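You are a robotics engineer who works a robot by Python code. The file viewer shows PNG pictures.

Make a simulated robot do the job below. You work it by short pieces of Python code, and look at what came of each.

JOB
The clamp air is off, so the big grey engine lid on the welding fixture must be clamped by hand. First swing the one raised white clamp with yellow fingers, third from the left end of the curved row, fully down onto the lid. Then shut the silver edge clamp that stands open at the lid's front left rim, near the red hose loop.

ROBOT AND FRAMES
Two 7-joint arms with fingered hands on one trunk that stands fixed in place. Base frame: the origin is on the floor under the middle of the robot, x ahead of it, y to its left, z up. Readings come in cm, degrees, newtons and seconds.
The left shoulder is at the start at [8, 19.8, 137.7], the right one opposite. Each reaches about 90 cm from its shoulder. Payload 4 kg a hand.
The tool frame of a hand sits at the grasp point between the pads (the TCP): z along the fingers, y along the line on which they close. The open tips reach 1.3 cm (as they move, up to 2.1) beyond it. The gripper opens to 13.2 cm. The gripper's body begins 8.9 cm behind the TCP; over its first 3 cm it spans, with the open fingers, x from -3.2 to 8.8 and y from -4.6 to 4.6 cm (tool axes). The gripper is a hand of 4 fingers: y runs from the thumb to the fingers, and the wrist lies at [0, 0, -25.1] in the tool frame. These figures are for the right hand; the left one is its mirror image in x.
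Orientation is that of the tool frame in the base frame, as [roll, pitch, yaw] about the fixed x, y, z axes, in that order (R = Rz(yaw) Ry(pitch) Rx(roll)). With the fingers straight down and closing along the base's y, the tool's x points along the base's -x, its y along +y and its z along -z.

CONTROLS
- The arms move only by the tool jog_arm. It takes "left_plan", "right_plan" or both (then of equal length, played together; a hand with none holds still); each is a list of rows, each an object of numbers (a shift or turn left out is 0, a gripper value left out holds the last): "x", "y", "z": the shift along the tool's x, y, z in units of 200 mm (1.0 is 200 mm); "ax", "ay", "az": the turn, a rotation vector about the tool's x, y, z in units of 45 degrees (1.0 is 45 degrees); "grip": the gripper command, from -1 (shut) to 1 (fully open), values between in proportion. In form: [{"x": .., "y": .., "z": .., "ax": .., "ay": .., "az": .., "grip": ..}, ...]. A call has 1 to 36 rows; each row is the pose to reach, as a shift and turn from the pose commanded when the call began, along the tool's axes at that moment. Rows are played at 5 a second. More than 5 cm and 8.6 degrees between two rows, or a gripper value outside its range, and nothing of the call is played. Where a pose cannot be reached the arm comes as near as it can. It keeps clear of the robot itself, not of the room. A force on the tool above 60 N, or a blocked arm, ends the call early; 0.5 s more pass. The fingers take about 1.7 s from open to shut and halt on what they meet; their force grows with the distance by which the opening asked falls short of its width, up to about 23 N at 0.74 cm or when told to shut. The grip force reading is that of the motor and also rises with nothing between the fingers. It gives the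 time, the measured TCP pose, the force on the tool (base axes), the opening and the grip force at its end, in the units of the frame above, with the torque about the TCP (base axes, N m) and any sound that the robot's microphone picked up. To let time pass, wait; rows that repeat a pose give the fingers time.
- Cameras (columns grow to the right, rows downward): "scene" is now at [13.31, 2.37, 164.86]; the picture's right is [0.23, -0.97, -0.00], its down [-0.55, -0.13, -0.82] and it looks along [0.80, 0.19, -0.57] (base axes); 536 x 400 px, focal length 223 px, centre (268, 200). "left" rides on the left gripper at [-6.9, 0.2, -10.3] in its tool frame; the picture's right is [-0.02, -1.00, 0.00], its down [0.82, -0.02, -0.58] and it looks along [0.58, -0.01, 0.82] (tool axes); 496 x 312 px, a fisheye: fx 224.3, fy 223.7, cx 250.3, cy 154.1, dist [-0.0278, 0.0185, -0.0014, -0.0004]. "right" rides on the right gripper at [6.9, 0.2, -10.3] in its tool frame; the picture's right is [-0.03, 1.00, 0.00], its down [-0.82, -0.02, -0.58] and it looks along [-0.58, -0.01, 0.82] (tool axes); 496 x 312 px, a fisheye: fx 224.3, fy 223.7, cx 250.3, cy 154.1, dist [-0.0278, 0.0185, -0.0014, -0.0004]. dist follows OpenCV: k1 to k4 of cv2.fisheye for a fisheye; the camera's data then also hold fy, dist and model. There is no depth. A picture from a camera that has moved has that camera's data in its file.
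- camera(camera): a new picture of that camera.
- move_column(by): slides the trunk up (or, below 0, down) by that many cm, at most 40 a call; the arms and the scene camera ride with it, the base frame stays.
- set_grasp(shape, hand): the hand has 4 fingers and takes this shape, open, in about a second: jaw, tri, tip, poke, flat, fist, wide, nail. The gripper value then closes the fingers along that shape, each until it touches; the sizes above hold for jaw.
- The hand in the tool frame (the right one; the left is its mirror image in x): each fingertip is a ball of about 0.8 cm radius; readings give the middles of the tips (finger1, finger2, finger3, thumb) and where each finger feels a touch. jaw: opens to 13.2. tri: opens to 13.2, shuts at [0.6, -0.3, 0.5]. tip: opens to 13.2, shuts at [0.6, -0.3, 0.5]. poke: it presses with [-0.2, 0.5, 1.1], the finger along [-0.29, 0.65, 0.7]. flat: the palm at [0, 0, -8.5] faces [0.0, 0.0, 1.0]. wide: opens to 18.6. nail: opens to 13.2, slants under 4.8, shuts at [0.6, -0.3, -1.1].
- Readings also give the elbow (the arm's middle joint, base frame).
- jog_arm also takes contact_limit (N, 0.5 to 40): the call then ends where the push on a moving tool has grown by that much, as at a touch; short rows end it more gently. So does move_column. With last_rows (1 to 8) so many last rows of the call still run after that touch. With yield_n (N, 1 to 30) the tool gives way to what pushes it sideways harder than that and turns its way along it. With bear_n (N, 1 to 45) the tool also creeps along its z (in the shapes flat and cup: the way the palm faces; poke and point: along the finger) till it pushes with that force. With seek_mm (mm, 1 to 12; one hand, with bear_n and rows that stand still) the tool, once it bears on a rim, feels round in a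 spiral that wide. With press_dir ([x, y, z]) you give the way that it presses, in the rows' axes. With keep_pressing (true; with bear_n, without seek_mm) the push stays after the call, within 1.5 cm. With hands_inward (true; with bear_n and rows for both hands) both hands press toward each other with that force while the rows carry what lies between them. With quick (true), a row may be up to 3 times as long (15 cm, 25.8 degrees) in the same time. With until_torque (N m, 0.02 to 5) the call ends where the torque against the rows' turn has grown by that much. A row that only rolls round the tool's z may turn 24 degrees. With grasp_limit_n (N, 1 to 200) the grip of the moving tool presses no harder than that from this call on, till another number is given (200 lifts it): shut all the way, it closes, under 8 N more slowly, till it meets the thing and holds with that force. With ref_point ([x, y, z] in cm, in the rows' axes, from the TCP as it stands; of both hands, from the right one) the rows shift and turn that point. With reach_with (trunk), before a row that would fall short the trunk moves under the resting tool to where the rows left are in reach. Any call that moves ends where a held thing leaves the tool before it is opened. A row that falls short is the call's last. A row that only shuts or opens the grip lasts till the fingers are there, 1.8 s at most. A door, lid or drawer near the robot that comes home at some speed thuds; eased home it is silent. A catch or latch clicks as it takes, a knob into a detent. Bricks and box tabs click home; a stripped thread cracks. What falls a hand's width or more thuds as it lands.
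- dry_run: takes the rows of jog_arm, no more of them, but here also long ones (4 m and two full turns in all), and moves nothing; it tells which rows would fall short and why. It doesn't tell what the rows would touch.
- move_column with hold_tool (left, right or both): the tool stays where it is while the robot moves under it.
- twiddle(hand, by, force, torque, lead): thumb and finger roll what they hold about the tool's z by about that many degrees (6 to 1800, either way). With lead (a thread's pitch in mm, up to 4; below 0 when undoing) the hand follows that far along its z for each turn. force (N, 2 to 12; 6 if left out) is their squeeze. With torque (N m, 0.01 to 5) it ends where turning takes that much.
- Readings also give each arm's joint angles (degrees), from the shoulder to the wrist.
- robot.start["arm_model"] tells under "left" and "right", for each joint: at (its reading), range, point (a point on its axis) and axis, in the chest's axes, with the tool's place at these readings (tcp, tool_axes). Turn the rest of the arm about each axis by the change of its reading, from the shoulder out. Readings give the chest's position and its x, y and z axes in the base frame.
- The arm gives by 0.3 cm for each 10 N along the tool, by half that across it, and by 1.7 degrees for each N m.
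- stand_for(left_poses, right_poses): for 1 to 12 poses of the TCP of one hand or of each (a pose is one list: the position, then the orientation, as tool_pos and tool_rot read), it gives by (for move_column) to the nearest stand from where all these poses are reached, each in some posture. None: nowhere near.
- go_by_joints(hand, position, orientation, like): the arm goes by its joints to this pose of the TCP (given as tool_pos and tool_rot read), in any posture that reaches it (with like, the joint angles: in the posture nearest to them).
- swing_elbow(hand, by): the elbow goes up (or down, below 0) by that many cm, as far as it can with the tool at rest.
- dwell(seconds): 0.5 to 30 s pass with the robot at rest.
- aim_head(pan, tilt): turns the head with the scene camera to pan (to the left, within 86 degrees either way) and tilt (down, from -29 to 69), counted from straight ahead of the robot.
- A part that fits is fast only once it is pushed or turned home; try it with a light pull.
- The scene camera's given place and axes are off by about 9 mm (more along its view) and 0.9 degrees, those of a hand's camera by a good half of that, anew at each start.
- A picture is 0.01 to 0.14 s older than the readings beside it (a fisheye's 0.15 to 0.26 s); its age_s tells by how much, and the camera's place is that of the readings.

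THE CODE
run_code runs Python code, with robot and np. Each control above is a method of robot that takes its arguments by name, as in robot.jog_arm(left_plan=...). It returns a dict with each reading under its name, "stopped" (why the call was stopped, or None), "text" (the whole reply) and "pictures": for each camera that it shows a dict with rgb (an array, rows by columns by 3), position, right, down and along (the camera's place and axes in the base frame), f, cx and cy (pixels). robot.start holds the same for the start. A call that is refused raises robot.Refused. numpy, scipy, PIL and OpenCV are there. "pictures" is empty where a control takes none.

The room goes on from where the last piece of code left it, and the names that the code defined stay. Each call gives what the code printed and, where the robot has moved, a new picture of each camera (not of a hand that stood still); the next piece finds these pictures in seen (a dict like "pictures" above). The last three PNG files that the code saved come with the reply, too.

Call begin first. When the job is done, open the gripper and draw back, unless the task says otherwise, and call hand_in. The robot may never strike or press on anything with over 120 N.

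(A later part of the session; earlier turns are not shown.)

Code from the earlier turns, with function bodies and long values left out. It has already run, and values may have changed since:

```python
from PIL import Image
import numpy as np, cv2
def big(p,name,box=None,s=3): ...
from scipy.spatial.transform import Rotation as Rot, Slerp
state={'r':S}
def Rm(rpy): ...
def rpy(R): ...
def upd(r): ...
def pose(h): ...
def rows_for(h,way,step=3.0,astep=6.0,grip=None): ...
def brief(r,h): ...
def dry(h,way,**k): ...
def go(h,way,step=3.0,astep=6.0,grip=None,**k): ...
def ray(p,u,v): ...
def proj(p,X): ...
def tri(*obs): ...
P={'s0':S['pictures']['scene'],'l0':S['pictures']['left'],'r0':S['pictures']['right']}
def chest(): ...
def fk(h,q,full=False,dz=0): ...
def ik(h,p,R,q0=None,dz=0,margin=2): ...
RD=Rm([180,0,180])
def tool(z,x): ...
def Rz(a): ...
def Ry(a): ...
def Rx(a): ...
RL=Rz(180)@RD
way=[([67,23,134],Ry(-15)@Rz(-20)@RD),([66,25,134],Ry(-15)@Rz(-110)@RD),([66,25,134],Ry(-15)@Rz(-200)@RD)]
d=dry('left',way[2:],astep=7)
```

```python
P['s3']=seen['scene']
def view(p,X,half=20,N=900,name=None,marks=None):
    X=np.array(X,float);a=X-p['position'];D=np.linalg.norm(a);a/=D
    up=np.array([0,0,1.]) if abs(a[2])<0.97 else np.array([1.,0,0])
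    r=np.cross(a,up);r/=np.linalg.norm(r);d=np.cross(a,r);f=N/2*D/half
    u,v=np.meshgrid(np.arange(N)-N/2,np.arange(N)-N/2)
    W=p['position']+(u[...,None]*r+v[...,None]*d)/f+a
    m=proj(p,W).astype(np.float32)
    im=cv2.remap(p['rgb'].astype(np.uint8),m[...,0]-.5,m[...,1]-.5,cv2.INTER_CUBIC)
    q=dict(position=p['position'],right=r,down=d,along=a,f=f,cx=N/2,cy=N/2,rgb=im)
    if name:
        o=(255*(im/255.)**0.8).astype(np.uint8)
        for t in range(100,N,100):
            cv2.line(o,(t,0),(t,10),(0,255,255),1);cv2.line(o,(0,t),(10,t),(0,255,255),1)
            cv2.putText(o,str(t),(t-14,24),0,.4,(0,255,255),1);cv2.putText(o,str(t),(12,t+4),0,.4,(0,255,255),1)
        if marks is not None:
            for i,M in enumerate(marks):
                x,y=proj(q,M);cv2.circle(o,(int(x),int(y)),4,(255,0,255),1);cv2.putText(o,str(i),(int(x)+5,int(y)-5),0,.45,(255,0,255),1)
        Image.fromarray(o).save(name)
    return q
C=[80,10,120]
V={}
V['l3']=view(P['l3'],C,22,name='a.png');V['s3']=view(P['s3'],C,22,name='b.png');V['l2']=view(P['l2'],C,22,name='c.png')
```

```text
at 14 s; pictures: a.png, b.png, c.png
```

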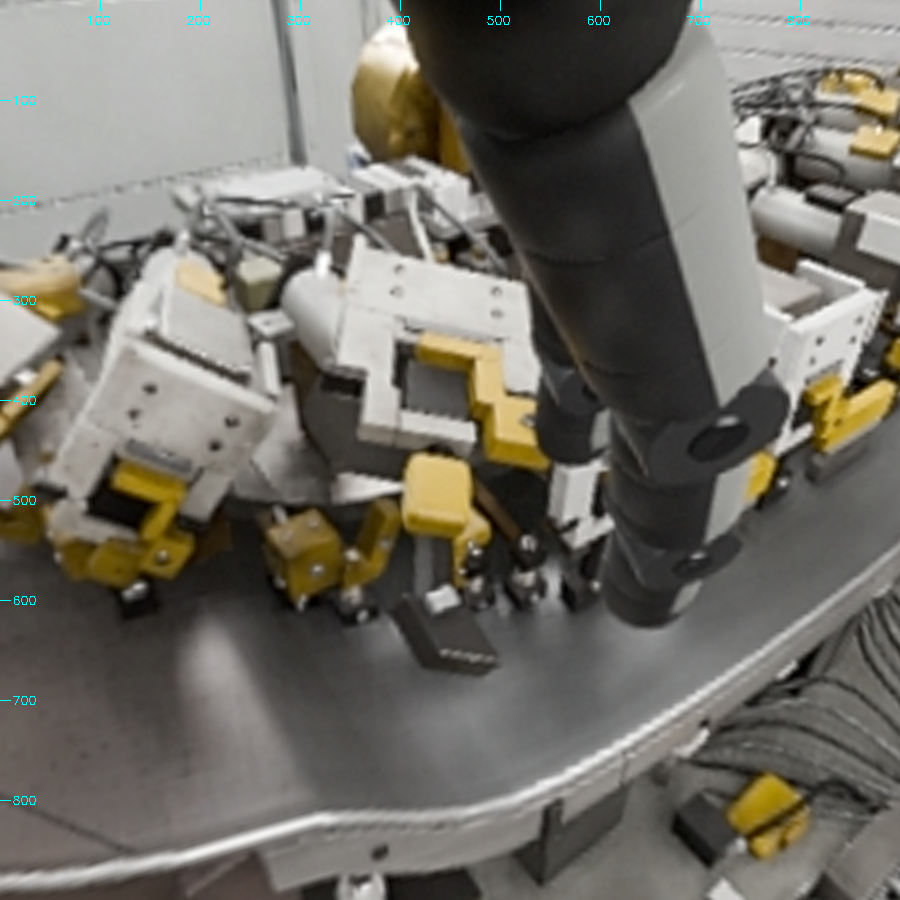

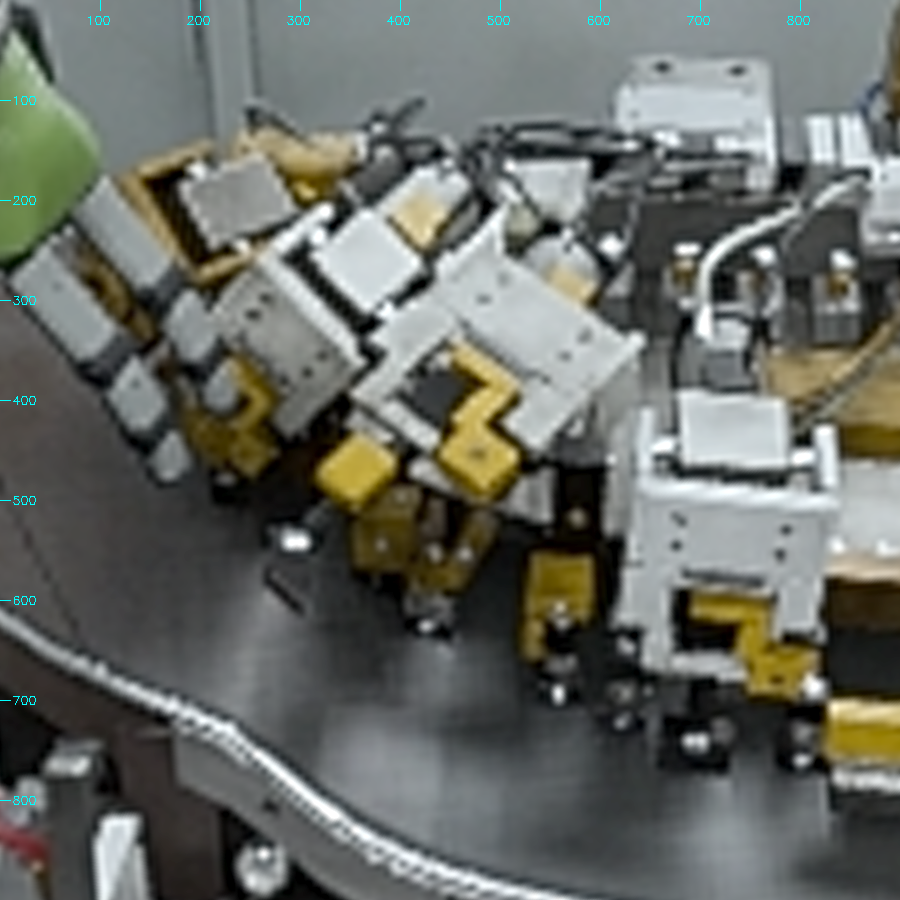

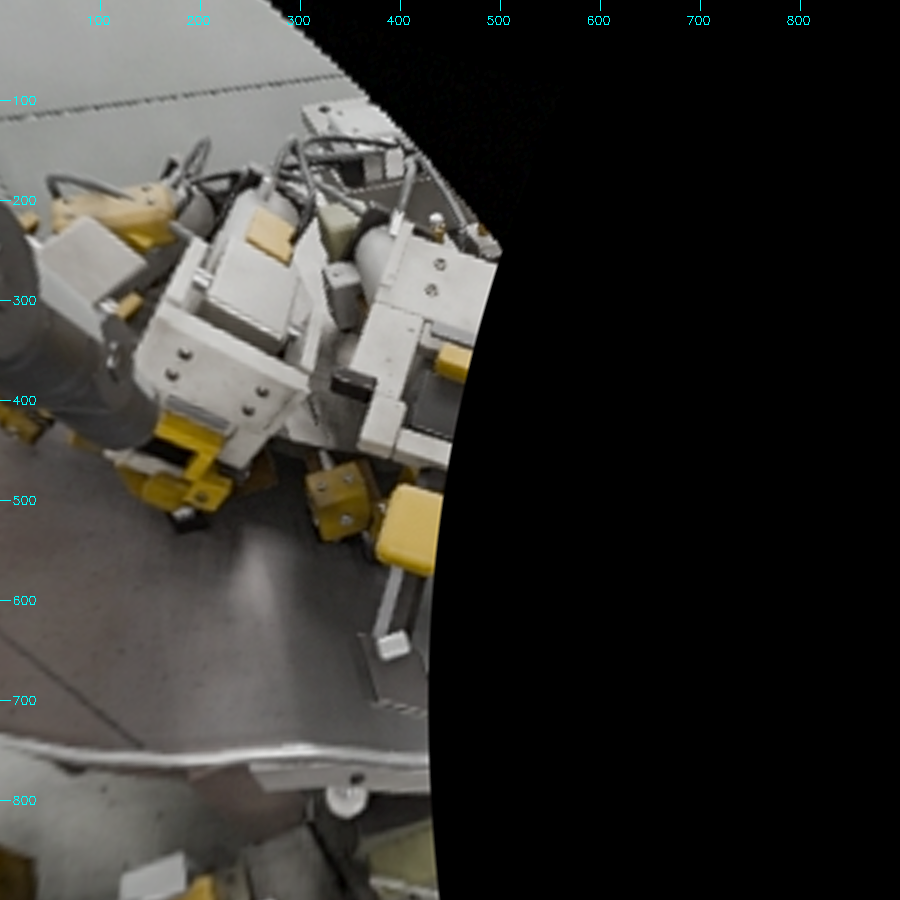

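```python
a,b,c=V['l3'],V['s3'],V['l2']
print('hole UL',tri((a,399,268),(b,502,277),(c,440,264)))
print('hole LL',tri((a,397,291),(b,484,296),(c,432,290)))
print('hole UR',tri((a,497,292),(b,586,336)))
print('hole LR',tri((a,497,314),(b,566,354)))
print('yellow bolt',tri((a,527,422),(b,478,454)))
print('pad bolt',tri((a,442,598),(b,296,540),(c,393,644)))
print('yellow blk',tri((a,437,488),(b,357,463)))
print('white LL corner',tri((a,360,424),(b,352,397),(c,361,440)))
print('n2 hole UL',tri((a,149,388),(b,268,299),(c,185,354)))
print('n2 hole LL',tri((a,133,413),(b,254,315),(c,172,375)))
print('n2 hole UR',tri((a,232,421),(b,323,356),(c,262,391)))
print('n2 hole LR',tri((a,216,445),(b,307,373),(c,248,411)))
print('n2 pad',tri((a,137,591),(b,225,478),(c,184,513)))
print('n4 hole UL',tri((a,825,319),(b,680,518)))
print('n4 hole LL',tri((a,819,341),(b,676,545)))
print('n4 hole UR',tri((a,864,299),(b,786,529)))
print('n4 hole LR',tri((a,858,319),(b,780,555)))
print('lid bolt',tri((a,379,852),(b,270,806),(c,357,778)))
for cam,yaw,t in [([66,-15,124],50,-30),([70,-12,130],60,-30),([60,-5,125],30,-30),([60,-10,122],35,-40)]:
    R=Rz(yaw)@Ry(t)@RD; print(cam,yaw,t,ik('right',np.array(cam,float),R))
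```

```text
hole UL (array([ 86.3,   8.1, 126.4]), [0.43, 0.17, 0.33])
hole LL (array([ 85.4,   8.9, 125.7]), [0.4, 0.13, 0.33])
hole UR (array([ 84.1,   3.8, 124.7]), [0.25, 0.25])
hole LR (array([ 83. ,   4.7, 124.2]), [0.19, 0.19])
yellow bolt (array([ 76.5,   8.2, 122.7]), [0.19, 0.19])
pad bolt (array([ 71.8,  16.1, 120.5]), [0.4, 0.08, 0.34])
yellow blk (array([ 75.7,  13.8, 122.3]), [0.16, 0.16])
white LL corner (array([ 79.7,  14.6, 123.2]), [0.51, 0.23, 0.35])
n2 hole UL (array([ 89.5,  20.7, 122.4]), [0.38, 0.31, 0.18])
n2 hole LL (array([ 89.9,  21.7, 121.1]), [0.4, 0.3, 0.16])
n2 hole UR (array([ 88. ,  17.6, 120. ]), [0.36, 0.3, 0.15])
n2 hole LR (array([ 88.3,  18.6, 118.6]), [0.41, 0.32, 0.15])
n2 pad (array([ 91.2,  24.5, 108.8]), [0.32, 0.33, 0.02])
n4 hole UL (array([ 68.8,  -0.9, 127.2]), [1.18, 1.18])
n4 hole LL (array([ 68.7,  -0.9, 126.1]), [1.34, 1.34])
n4 hole UR (array([ 69.4,  -5.3, 126.5]), [1.18, 1.18])
n4 hole LR (array([ 69.2,  -5.2, 125.5]), [1.34, 1.34])
lid bolt (array([74. , 19.1, 99.9]), [0.24, 0.08, 0.24])
[66, -15, 124] 50 -30 (array([  5.5,  24. ,  63.8,  39. , 154.1, 136.4,  -5. ]), 0.0)
[70, -12, 130] 60 -30 (array([  3.1,  48.8,  48.3,  27.6, 155.3, 138.1, -13. ]), 0.0)
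[60, -5, 125] 30 -30 (array([-11.7,   5.7,  74.7,  56.9, 136.3, 139. ,  23.8]), 0.0)
[60, -10, 122] 35 -40 (array([ -0.8,  -7.4,  73.1,  68.7, 158.8, 122.9,  23.4]), 0.0)
at 14 s; pictures: none, as the robot has not moved
```

```python
way=[([60,-25,129],Rz(20)@Ry(-30)@RD),([69,-12,130],Rz(55)@Ry(-25)@RD)]
d=dry('right',way)
if 'every row' in d['text']:
    r=go('right',way)
    robot.dwell(seconds=0.5)
    P['r3']=robot.camera(camera='right')['pictures']['right']
    V['r3']=view(P['r3'],C,20,name='a.png')
```

```text
every row is in reach
right fingertips at the last pose, as now bent (base frame): [[62.2, -9.1, 128.6], [64.1, -6.4, 130.1], [76.2, -14.9, 130.1], [74.3, -17.6, 128.6]]
t 17.3 stopped None | right [68.95, -12.05, 129.84] [179.5, 24.5, -125.2] F [-0.8, 0.1, 0.1] T [-0.01, -0.01, -0.02] open 13.18 J [1.0, 45.8, 54.1, 27.2, 144.5, 144.7, -12.6] elb [36.51, -20.24, 137.49]
at 18 s; pictures: scene, right, a.png
```

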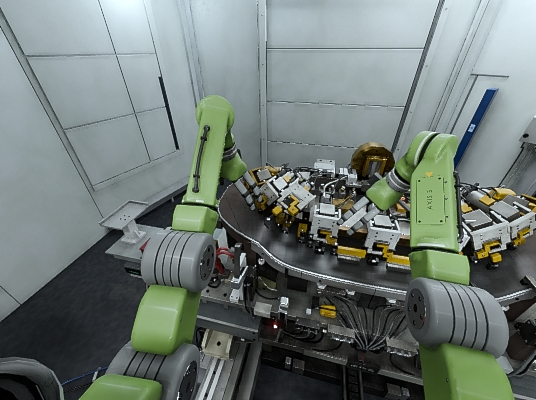

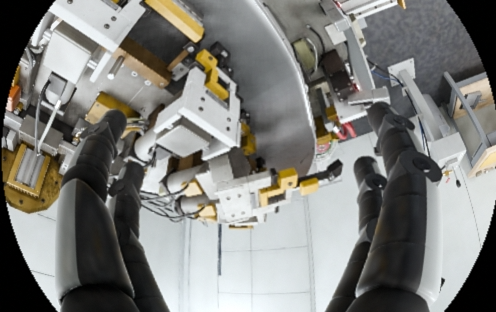

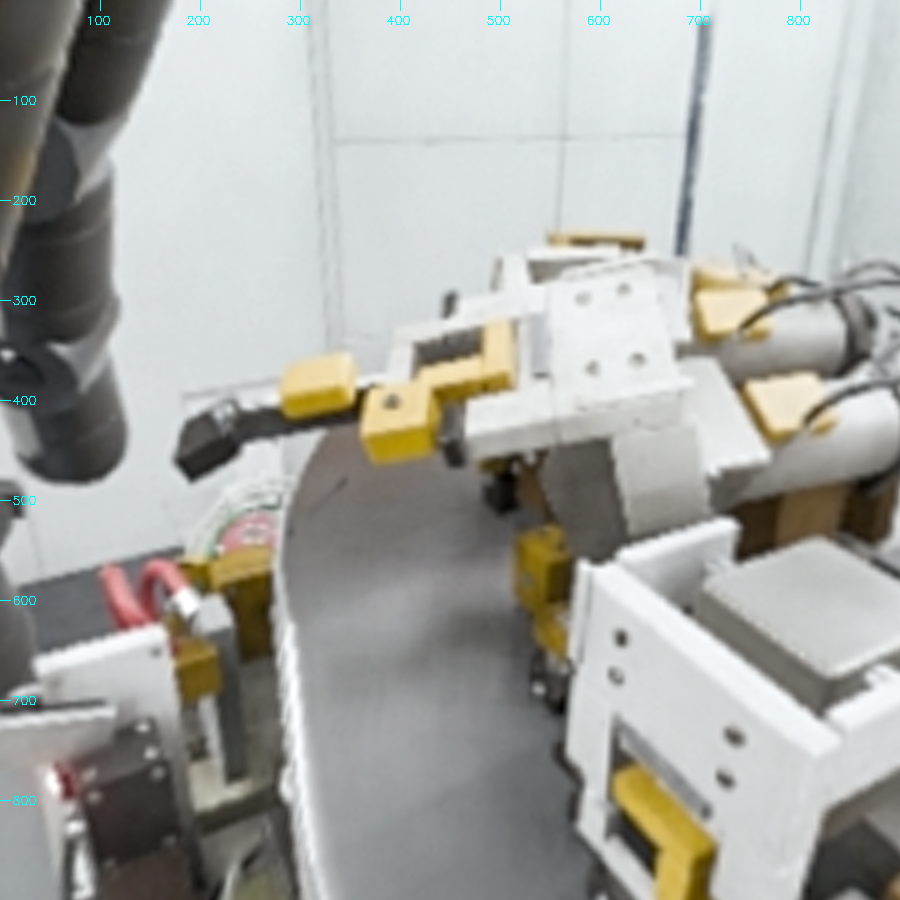

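```python
e=V['r3']
H={}
H['UL']=tri((a,399,268),(b,502,277),(c,440,264),(e,624,289))
H['LL']=tri((a,397,291),(b,484,296),(c,432,290),(e,583,298))
H['UR']=tri((a,497,292),(b,586,336),(e,636,360))
H['LR']=tri((a,497,314),(b,566,354),(e,592,368))
H['yb']=tri((a,527,422),(b,478,454),(e,391,402))
H['pb']=tri((a,442,598),(b,296,540),(c,393,644),(e,226,406))
H['yblk']=tri((a,437,488),(b,357,463),(e,318,372))
H['4UL']=tri((b,680,518),(e,621,637));H['4LL']=tri((b,676,545),(e,616,675));H['4UR']=tri((b,786,529),(e,734,735));H['4LR']=tri((b,780,555),(e,724,778))
H['4earL_back']=tri((b,648,412),(e,728,522));H['4topL']=tri((b,642,487),(e,598,568));H['4topR']=tri((b,836,503),(e,830,745))
H['4headFL']=tri((b,682,462),(e,705,585));H['4headFR']=tri((b,786,471),(e,830,675));H['4headBL']=tri((b,682,393),(e,820,540))
H['3topR']=tri((b,642,340),(e,692,382));H['3topL']=tri((b,503,210),(a,361,239),(c,407,222))
H['3earR_bot']=tri((b,612,440),(e,672,528))
H['3headBR']=tri((b,600,305),(e,768,455))
H['3botR']=tri((b,538,447),(e,467,425))
for k,v in H.items(): print(k,v)
V['r3z']=view(P['r3'],[84,4,120],11,name='a.png')
V['l3z']=view(P['l3'],[86,14,120],11,name='b.png')
V['l2z']=view(P['l2'],[86,14,120],11,name='c.png')
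```

```text
UL (array([ 86.9,   7.9, 126.3]), [0.22, 0.48, 0.51, 0.69])
LL (array([ 85.6,   8.8, 125.9]), [0.25, 0.34, 0.49, 0.63])
UR (array([ 84.4,   3.7, 124.9]), [0.02, 0.51, 0.52])
LR (array([ 83.1,   4.7, 124.5]), [0.07, 0.43, 0.48])
yb (array([ 76.3,   8.4, 123.2]), [0.1, 0.44, 0.4])
pb (array([ 71.6,  16.2, 121.1]), [0.34, 0.43, 0.39, 0.51])
yblk (array([ 75.4,  13.9, 122.8]), [0.13, 0.44, 0.41])
4UL (array([ 80.5,  -1.4, 116.8]), [0.3, 0.3])
4LL (array([ 80.5,  -1.3, 115. ]), [0.3, 0.3])
4UR (array([ 80.8,  -6.6, 116.4]), [0.3, 0.3])
4LR (array([ 80.8,  -6.6, 114.5]), [0.23, 0.23])
4earL_back (array([ 87.1,   0.4, 118.7]), [0.47, 0.47])
4topL (array([ 80.8,   0.6, 118.4]), [0.38, 0.38])
4topR (array([ 82. ,  -9. , 117.3]), [0.34, 0.34])
4headFL (array([ 84.3,  -1.4, 117.7]), [0.46, 0.46])
4headFR (array([ 84.8,  -6.8, 117.1]), [0.41, 0.41])
4headBL (array([ 90.4,  -1.4, 117.8]), [0.51, 0.51])
3topR (array([ 84.6,   1. , 124.8]), [0.58, 0.58])
3topL (array([ 89.8,   8.4, 127.3]), [0.64, 0.18, 0.55])
3earR_bot (array([ 85.8,   2.2, 117.7]), [0.57, 0.57])
3headBR (array([ 93.1,   3.4, 120. ]), [0.61, 0.61])
3botR (array([ 78. ,   5.6, 122.7]), [0.56, 0.56])
at 18 s; pictures: a.png, b.png, c.png
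```

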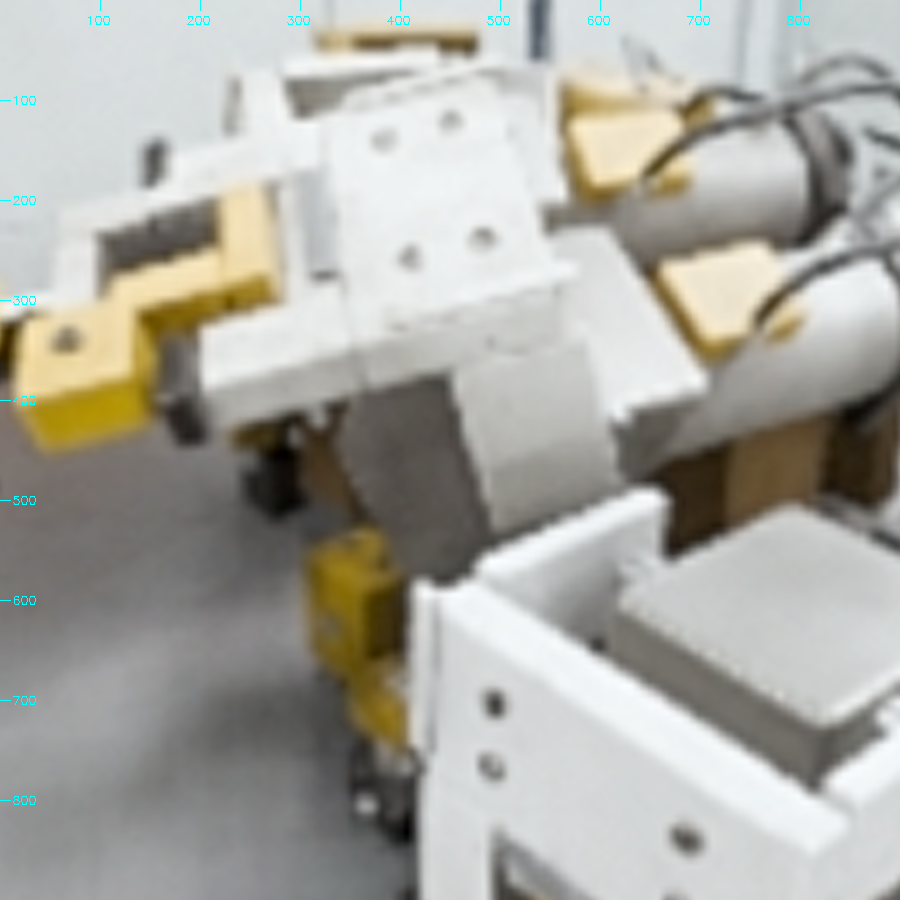

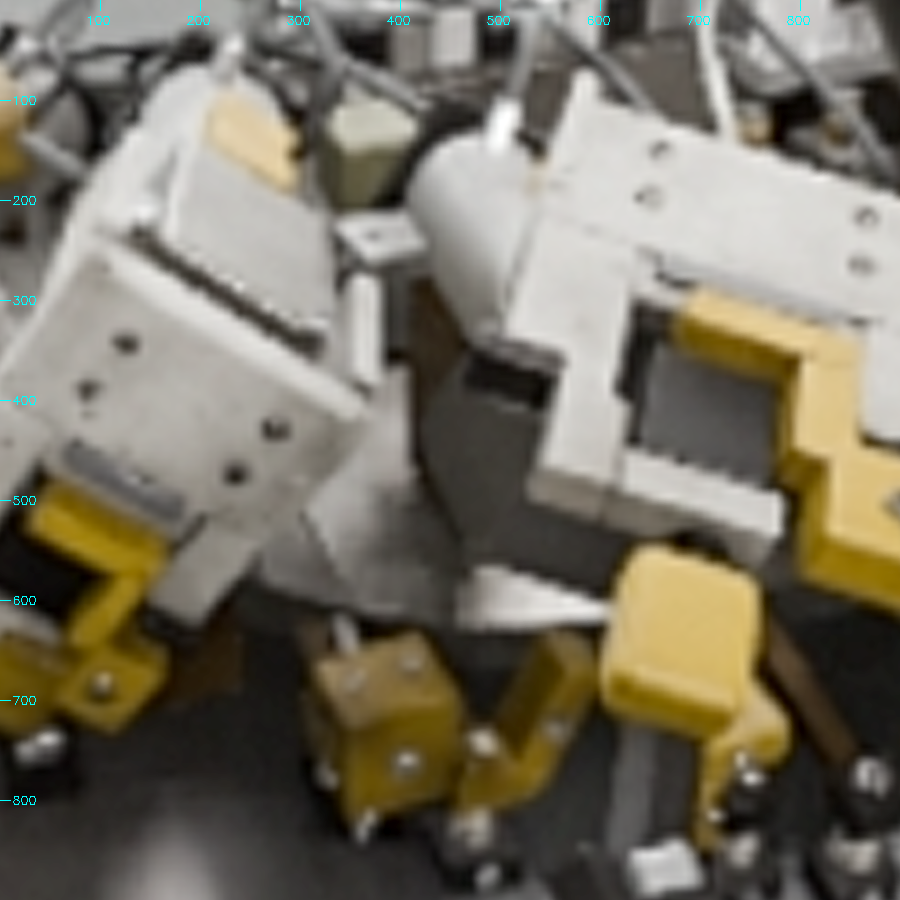

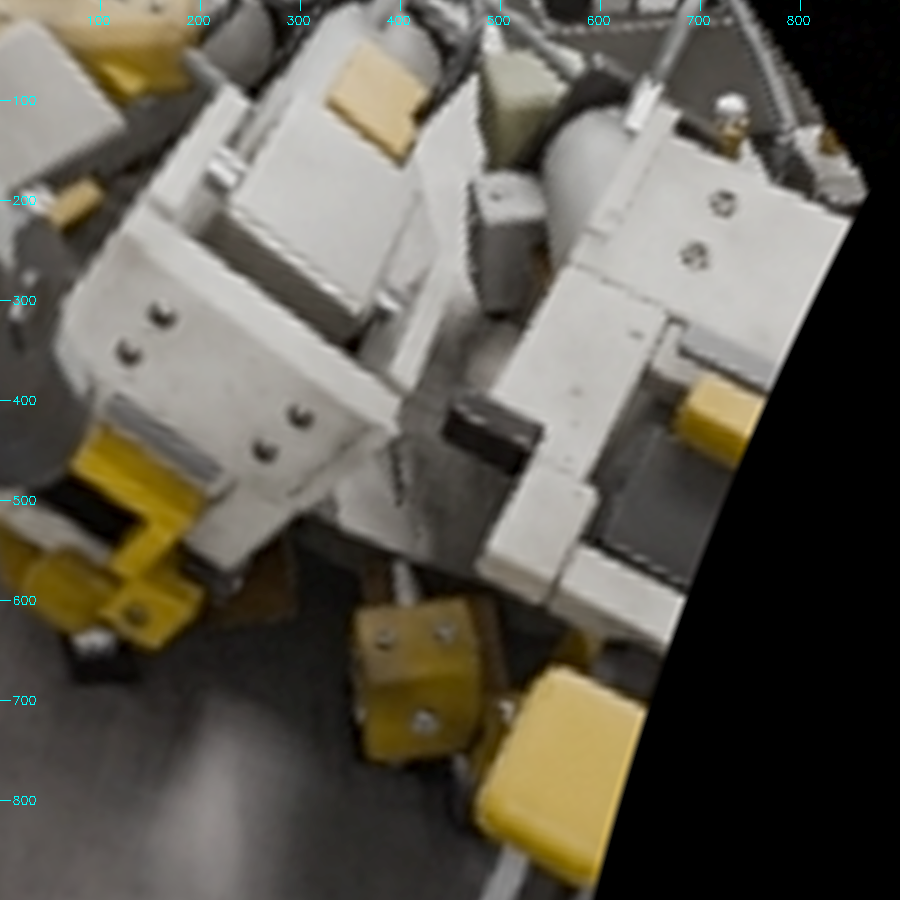

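```python
print('n4 pad',tri((b,695,740),(P['r0'],787/3,612/3)))
print('gold bolt',tri((a,317,570),(b,381,545),(c,346,520)))
print('gold foot',tri((a,354,606),(b,428,622)))
ax=np.array([-0.496,-0.823,-0.278]);ax/=np.linalg.norm(ax)
d0=np.array([-0.785,0.565,-0.245]);d0-=ax*(d0@ax);d0/=np.linalg.norm(d0);n0=np.cross(ax,d0)
H0=np.array([87.6,6.2,121.0])
def sw(X,t): return H0+Rot.from_rotvec(ax*np.radians(t)).apply(np.array(X)-H0)
YB=np.array([75.4,13.9,122.8]);PB=np.array([71.6,16.2,121.1])
for t in range(0,91,15): print(t,sw(YB,t).round(1),sw(PB,t).round(1),Rot.from_rotvec(ax*np.radians(t)).apply(n0).round(2))
mk=[H0-5*ax,H0+5*ax]+[sw(YB,t) for t in range(0,91,15)]+[sw(PB,75)]
view(P['r3'],C,18,name='a.png',marks=mk);view(P['l3'],C,18,name='b.png',marks=mk)
r=upd(robot.set_grasp(shape='tri',hand='left'));print(r['left_fingertips'])
r=upd(robot.jog_arm(left_plan=[{'grip':-1}]));print(r['left_fingertips'],r['left_opening'],r['left_grasp_force'])
```

```text
n4 pad (array([ 79. ,  -3.5, 102.8]), [0.28, 0.28])
gold bolt (array([ 87.3,  14.7, 107.7]), [0.34, 0.22, 0.17])
gold foot (array([ 88.4,  12.1, 101.3]), [0.39, 0.39])
0 [ 75.4  13.9 122.8] [ 71.6  16.2 121.1] [ 0.36  0.1  -0.93]
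15 [ 76.   14.8 119.2] [ 72.8  17.  116.4] [ 0.55 -0.05 -0.83]
30 [ 77.4  15.1 115.7] [ 75.1  17.1 112. ] [ 0.71 -0.2  -0.68]
45 [ 79.6  14.9 112.5] [ 78.2  16.5 108.3] [ 0.81 -0.33 -0.48]
60 [ 82.3  14.1 110. ] [ 82.   15.2 105.4] [ 0.86 -0.44 -0.25]
75 [ 85.4  12.8 108.2] [ 86.2  13.3 103.6] [ 0.86 -0.52 -0.  ]
90 [ 88.6  11.1 107.4] [ 90.5  11.  103. ] [ 0.79 -0.56  0.25]
[[-1.7, 7.51, 0.56], [1.77, 7.39, 0.5], [1.77, -7.41, 0.53], [-1.83, -7.35, 0.46]]
[[-1.76, 0.54, 0.46], [1.83, 0.46, 0.56], [1.81, -0.53, 0.49], [-1.81, -0.43, 0.49]] 0.01 23.1
at 25 s; pictures: scene, left, a.png, b.png
```

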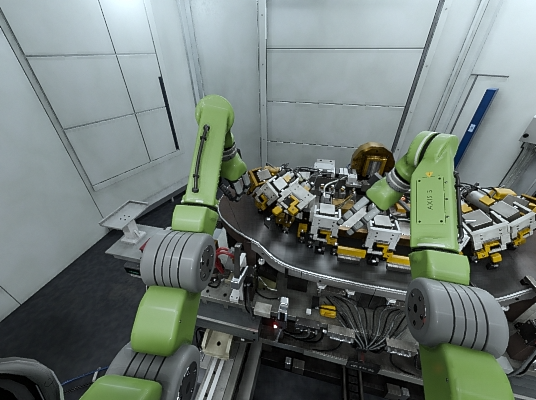

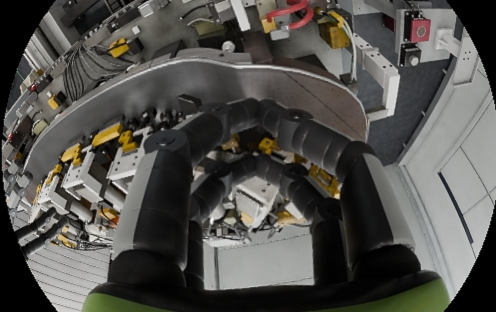

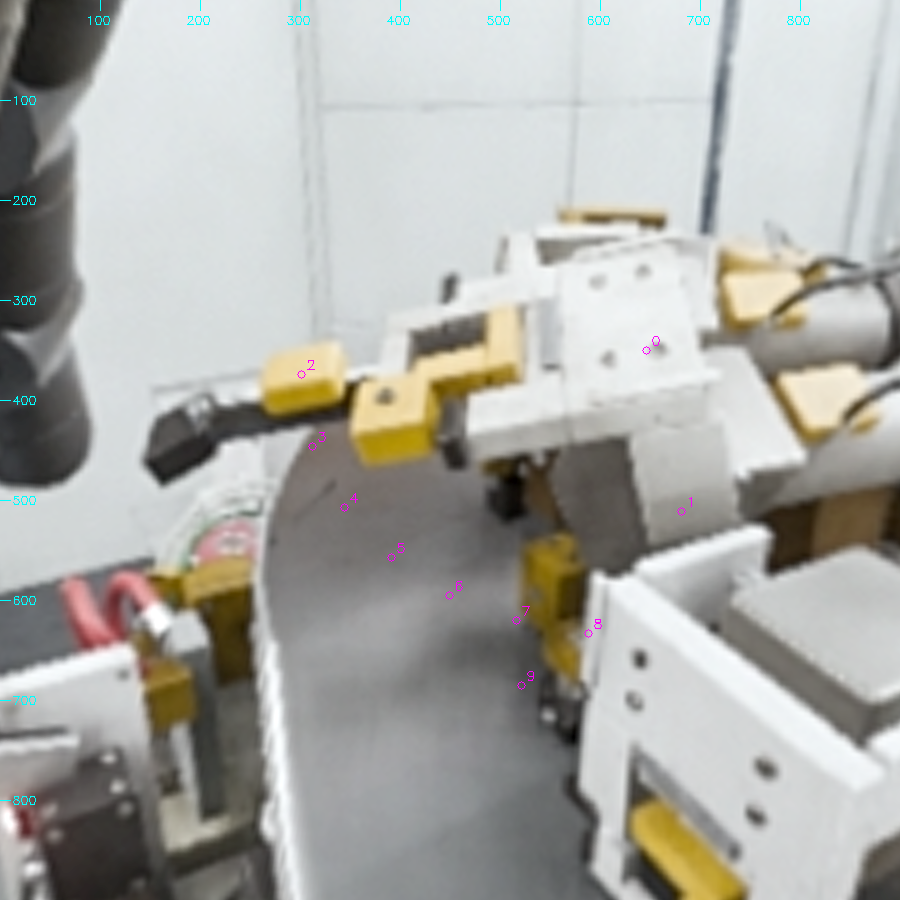

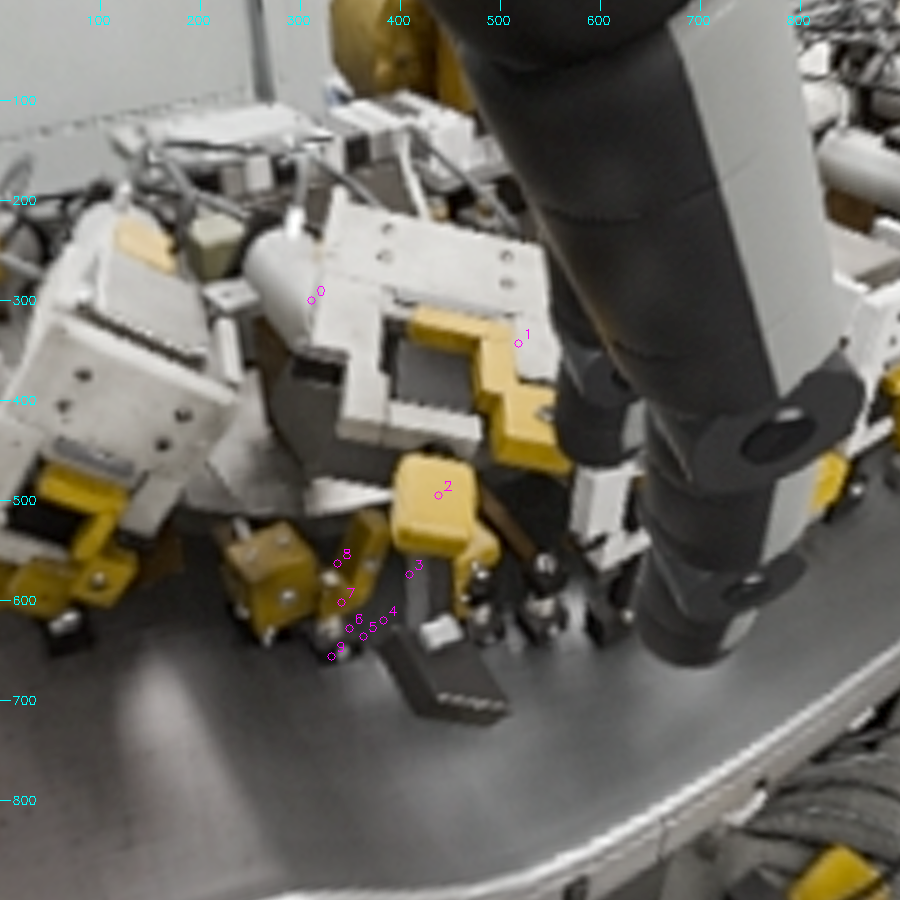

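```python
def rot(v,t): return Rot.from_rotvec(ax*np.radians(t)).apply(v)
TIP=np.array([1.8,0,0.5])
def pushpose(t,tt,off=0.0,dd=0.0,da=0.0):
    R=tool(rot(n0,tt),-rot(d0,tt))
    ball=sw(YB+dd*d0+da*ax,t)-(0.8+off)*rot(n0,t)
    return ball-R@TIP,R
ET=np.array([61.5,23.9,116.5])
def segd(X,A,B):
    s=np.clip((X-A)@(B-A)/((B-A)@(B-A)),0,1);return np.linalg.norm(A+s*(B-A)-X)
for dz in [0,-5]:
  q=state['r']['left_joint angles']
  for t,tt in [(0,8),(20,12),(40,16),(60,20),(75,22),(85,22)]:
    p,R=pushpose(t,tt);q,err=ik('left',p,R,q,dz=dz);_,_,pts=fk('left',q,True,dz=dz)
    print(dz,t,p.round(1),q,err,'elb',pts[3].round(0),pts[4].round(0),'wr',pts[5].round(0),'d',round(min(segd(ET,pts[i],pts[i+1]) for i in range(2,6)),1))
V['e_l2']=view(P['l2'],[63,24,105],16,name='a.png');V['e_l1']=view(P['l1'],[63,24,105],16,name='b.png');V['e_r3']=view(P['r3'],[63,24,105],20,name='c.png')
```

```text
0 0 [ 73.6  14.8 123.3] [  -5.7   35.9   49.3   39.1   36.9 -119.4  -79.5] 0.0 elb [ 35.  17. 131.] [ 45.  16. 134.] wr [ 62.  14. 146.] d 25.0
0 20 [ 74.4  16.1 118.2] [  -3.4   29.3   46.1   45.1   34.4 -108.7  -86.8] 0.0 elb [ 33.  18. 127.] [ 44.  18. 129.] wr [ 61.  17. 140.] d 19.1
0 40 [ 76.7  16.3 113.5] [ -2.   29.3  39.   45.4  31.  -94.9 -94.7] 0.0 elb [ 33.  19. 125.] [ 44.  19. 126.] wr [ 63.  18. 134.] d 14.5
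0 60 [ 80.2  15.5 109.6] [  -1.7   35.6   28.8   40.5   27.7  -79.4 -102.3] 0.0 elb [ 34.  19. 125.] [ 45.  19. 124.] wr [ 65.  18. 129.] d 12.5
0 75 [ 83.3  14.3 107.6] [  -2.4   46.2   17.8   32.6   24.8  -67.1 -107.3] 0.0 elb [ 37.  19. 127.] [ 47.  18. 125.] wr [ 67.  17. 127.] d 11.6
0 85 [ 85.5  13.2 106.8] [  -3.3   60.8    4.1   23.2   21.6  -56.8 -110.6] 0.0 elb [ 39.  18. 131.] [ 49.  17. 127.] wr [ 70.  16. 126.] d 12.2
-5 0 [ 73.6  14.8 123.3] [  -5.7   42.2   49.4   36.8   40.6 -125.8  -76. ] 0.0 elb [ 36.  17. 129.] [ 46.  16. 133.] wr [ 62.  14. 146.] d 23.9
-5 20 [ 74.4  16.1 118.2] [  -3.4   34.3   47.2   44.2   38.2 -116.   -83.1] 0.0 elb [ 35.  18. 125.] [ 45.  18. 128.] wr [ 61.  17. 140.] d 19.2
-5 40 [ 76.7  16.3 113.5] [  -2.    32.8   40.7   46.1   34.4 -102.7  -91. ] 0.0 elb [ 34.  19. 122.] [ 44.  18. 124.] wr [ 63.  18. 134.] d 14.5
-5 60 [ 80.2  15.5 109.6] [ -1.7  37.4  31.3  42.6  30.5 -87.5 -98.6] 0.0 elb [ 35.  19. 122.] [ 46.  19. 122.] wr [ 65.  18. 129.] d 12.2
-5 75 [ 83.3  14.3 107.6] [  -2.4   46.1   21.7   35.9   27.3  -75.9 -103.5] 0.0 elb [ 37.  19. 123.] [ 47.  18. 122.] wr [ 67.  17. 127.] d 10.7
-5 85 [ 85.5  13.2 106.8] [  -3.3   57.    11.9   28.2   24.2  -67.6 -106.1] 0.0 elb [ 39.  18. 126.] [ 49.  17. 124.] wr [ 70.  16. 126.] d 11.1
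at 25 s; pictures: a.png, b.png, c.png
```

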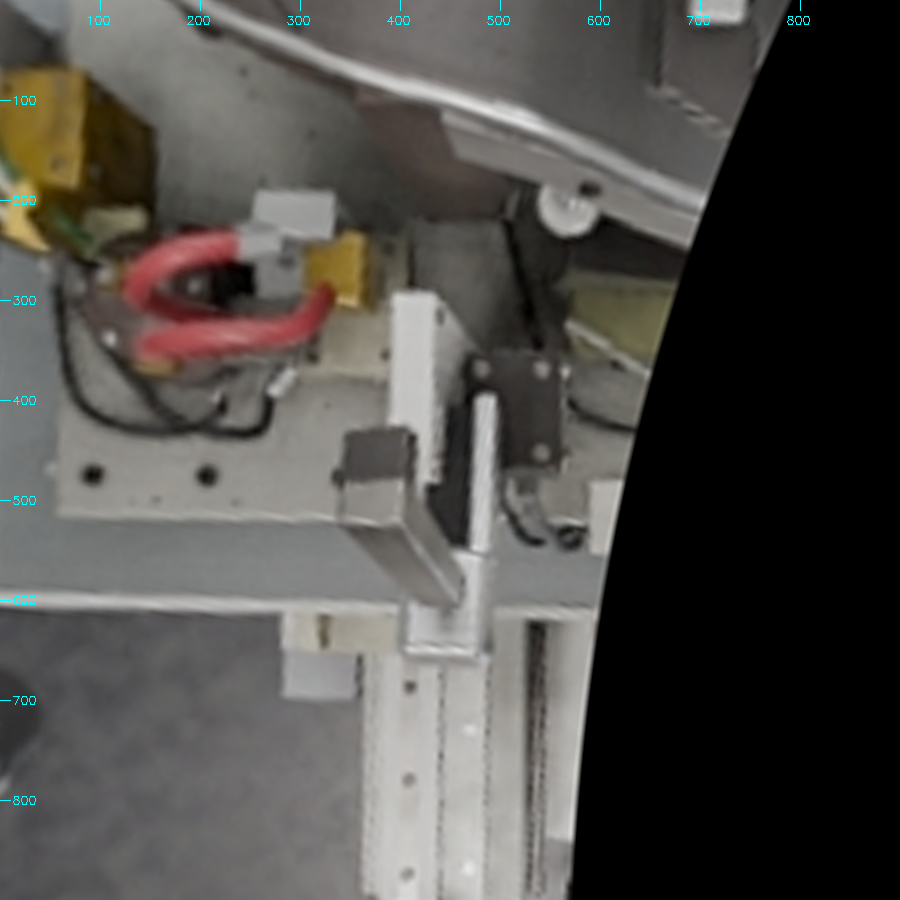

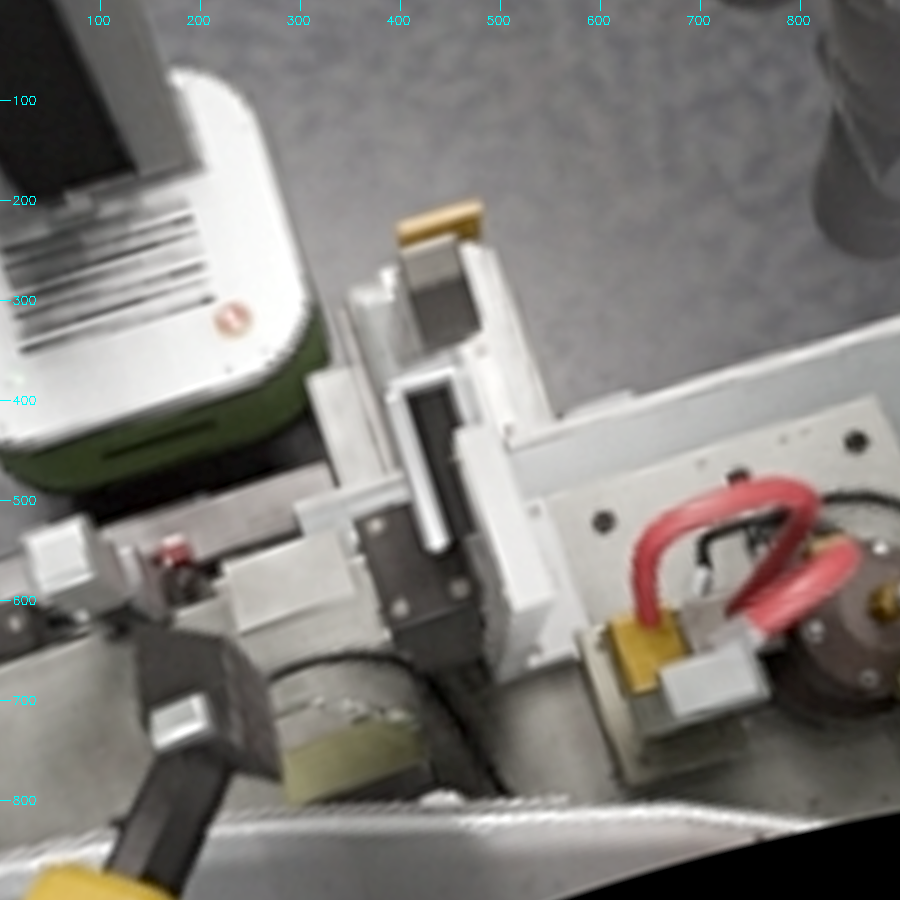

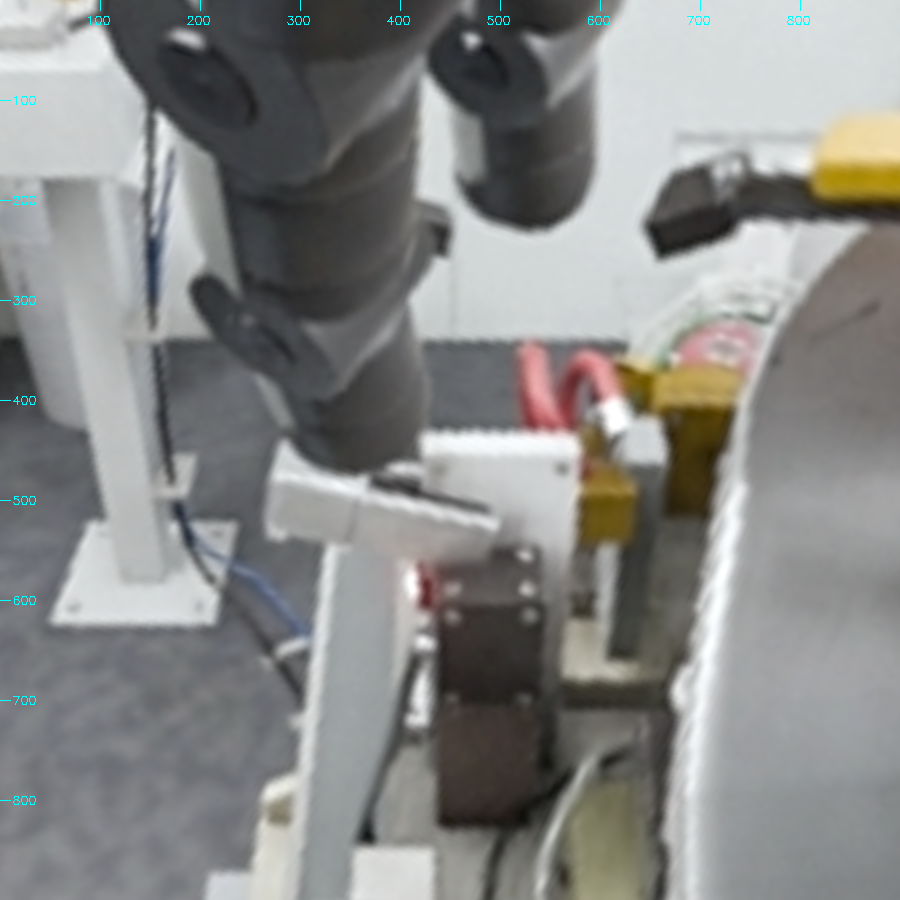

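```python
p,R=pushpose(0,8,off=3)
way=[(p+[-1.5,1,5],R),(p,R)]
d=dry('left',way)
if 'every row' in d['text']:
    r=go('left',way,contact_limit=6)
def snap(k,cams=('scene','left','right')):
    upd(robot.dwell(seconds=0.5))
    for cam in cams: P[cam[0]+str(k)]=robot.camera(camera=cam)['pictures'][cam]
def tips(h):
    p,R=pose(h);return [p+R@np.array(t) for t in state['r'][h+'_fingertips']]
snap(4)
mk=tips('left')+[YB]
view(P['r4'],YB,12,name='a.png',marks=mk);view(P['l4'],YB,8,name='b.png',marks=mk);view(P['s4'],YB,15,name='c.png',marks=mk)
```

```text
every row is in reach
left fingertips at the last pose, as now bent (base frame): [[71.1, 15.1, 124.8], [73.8, 13.0, 126.1], [74.3, 13.9, 126.4], [71.6, 15.9, 125.0]]
t 31.7 stopped None | left [72.54, 14.43, 125.77] [-162.3, -21.9, -37.8] F [-0.1, -0.4, -0.4] T [0.01, -0.01, 0.02] open 0.01 J [-6.4, 34.8, 51.3, 42.8, 40.2, -126.2, -75.2] elb [34.24, 16.9, 131.99]
at 32 s; pictures: scene, left, a.png, b.png, c.png
```

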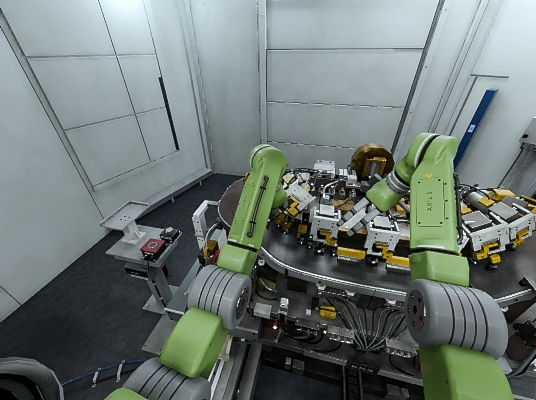

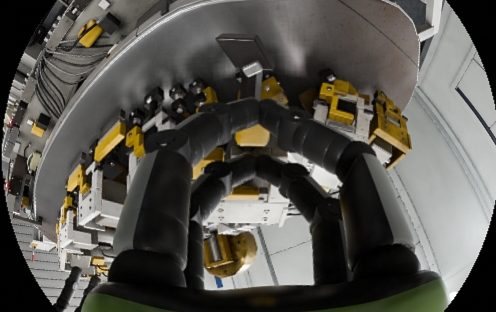

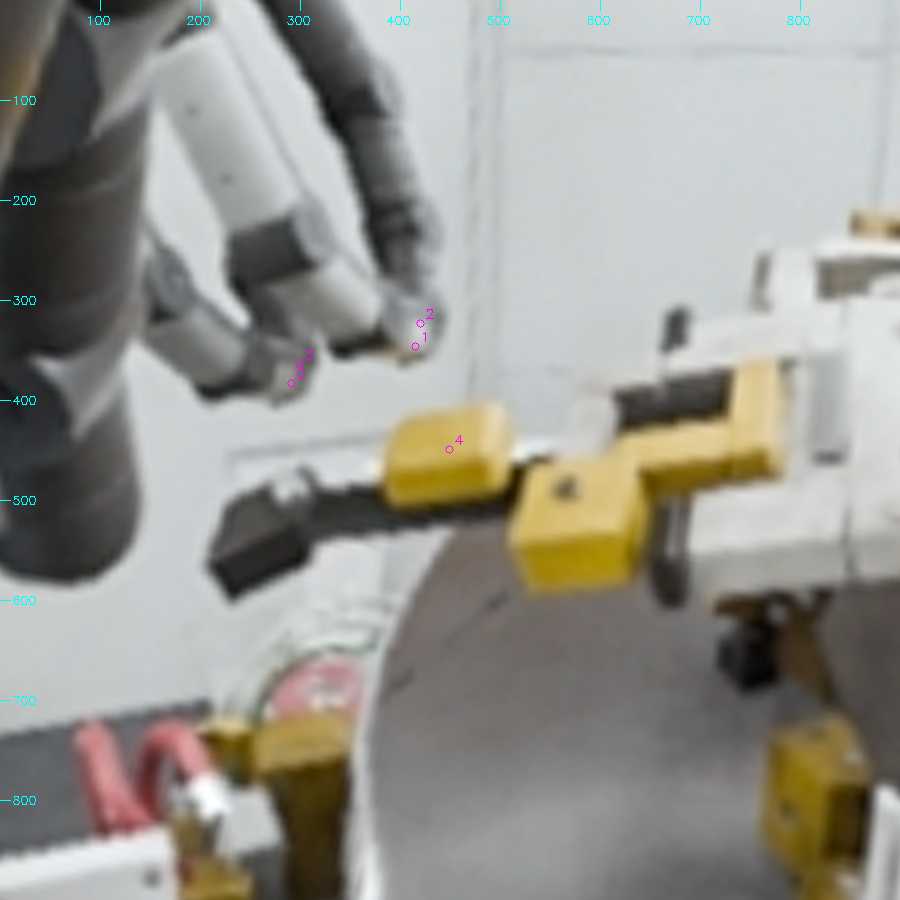

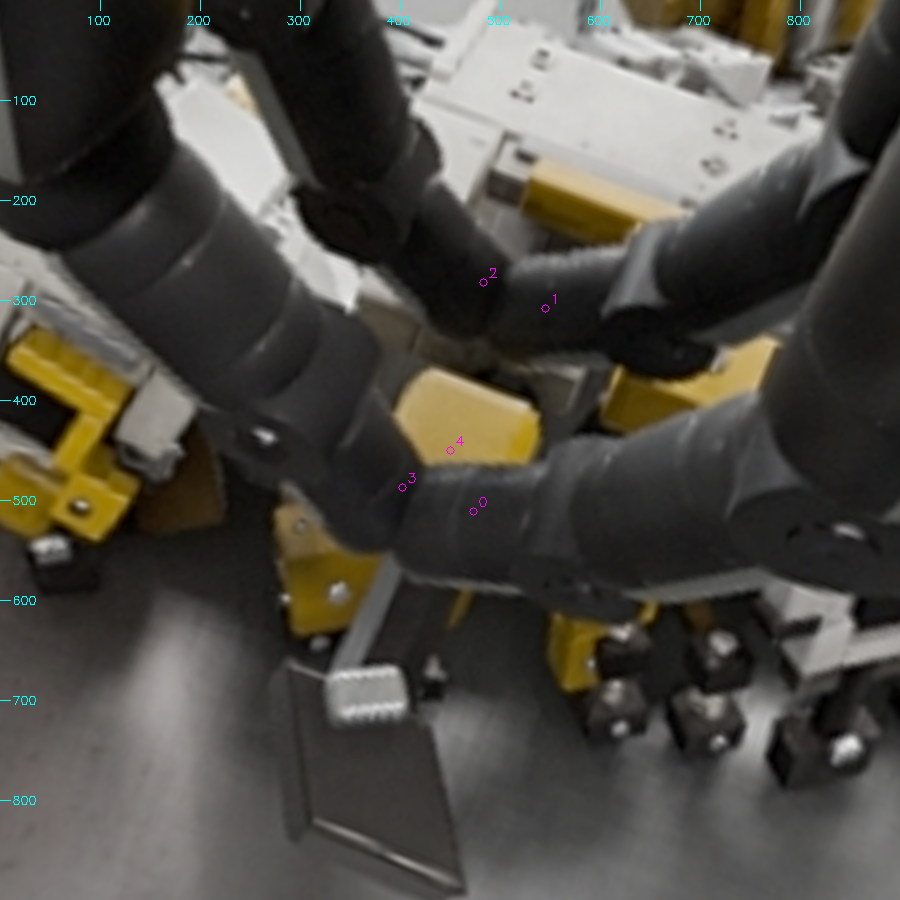

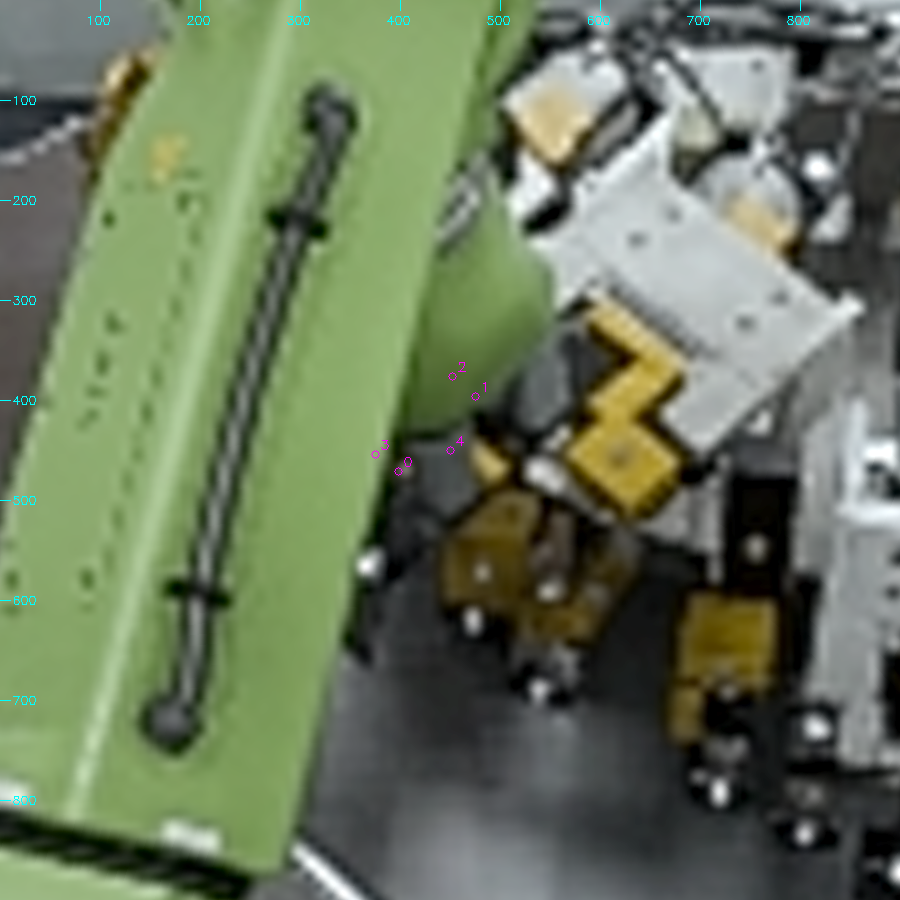

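```python
def tt(t): return 8+t*10/75
way=[pushpose(t,tt(t),da=0.2) for t in [0,5,10,15,20]]
r=go('left',way,step=1.0,contact_limit=25)
print(r['text'])
snap(5)
mk=tips('left')+[sw(YB,20),sw(PB,20)]
view(P['r5'],[79,11,117],14,name='a.png',marks=mk);view(P['l5'],sw(YB,20),10,name='b.png',marks=mk)
```

```text
t 35.9 stopped None | left [73.92, 15.99, 118.58] [-162.1, -24.7, -38.9] F [-1.8, -0.4, 1.1] T [-0.03, -0.02, -0.06] open 0.01 J [-3.8, 28.9, 44.8, 48.3, 35.3, -112.0, -85.1] elb [33.15, 18.1, 127.6]
time: 35.9
left_tool_pos: [73.92, 15.99, 118.58]
left_tool_rot: [-162.1, -24.7, -38.9]
left_contact_force: [-1.8, -0.4, 1.1]
left_ft_torque: [-0.03, -0.02, -0.06]
left_opening: 0.01
left_grasp_force: 23.6
left_shape: tri
left_fingertips: [[-1.76, 0.54, 0.46], [1.83, 0.46, 0.56], [1.7, -0.33, 0.4], [-1.81, -0.43, 0.49]]
left_joint angles: [-3.8, 28.9, 44.8, 48.3, 35.3, -112.0, -85.1]
left_elbow: [33.15, 18.1, 127.6]
right_tool_pos: [68.92, -12.18, 130.15]
right_tool_rot: [179.8, 24.9, -125.3]
right_contact_force: [0.0, -0.3, -0.8]
right_ft_torque: [0.03, 0.03, 0.02]
right_opening: 13.18
right_grasp_force: 0.2
right_shape: jaw
right_fingertips: [[1.81, 7.41, 0.33], [-1.79, 7.4, 0.48], [-1.78, -7.36, 0.47], [1.78, -7.39, 0.45]]
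right_joint angles: [1.1, 45.2, 53.8, 28.0, 145.0, 144.1, -12.1]
right_elbow: [36.03, -20.12, 137.71]
left joints allow a turn about the tool's z of: [90.0, -260.0]
trunk travel left (down, up): [-84.2, -0.2]
chest position: [0.47, 0.04, 143.26]
chest axes: [[1.0, 0.0, -0.0029], [0.0, 1.0, 0.0002], [0.0029, -0.0002, 1.0]]
head pan, tilt: [13.4, 34.3]
at 36 s; pictures: scene, left, a.png, b.png
```

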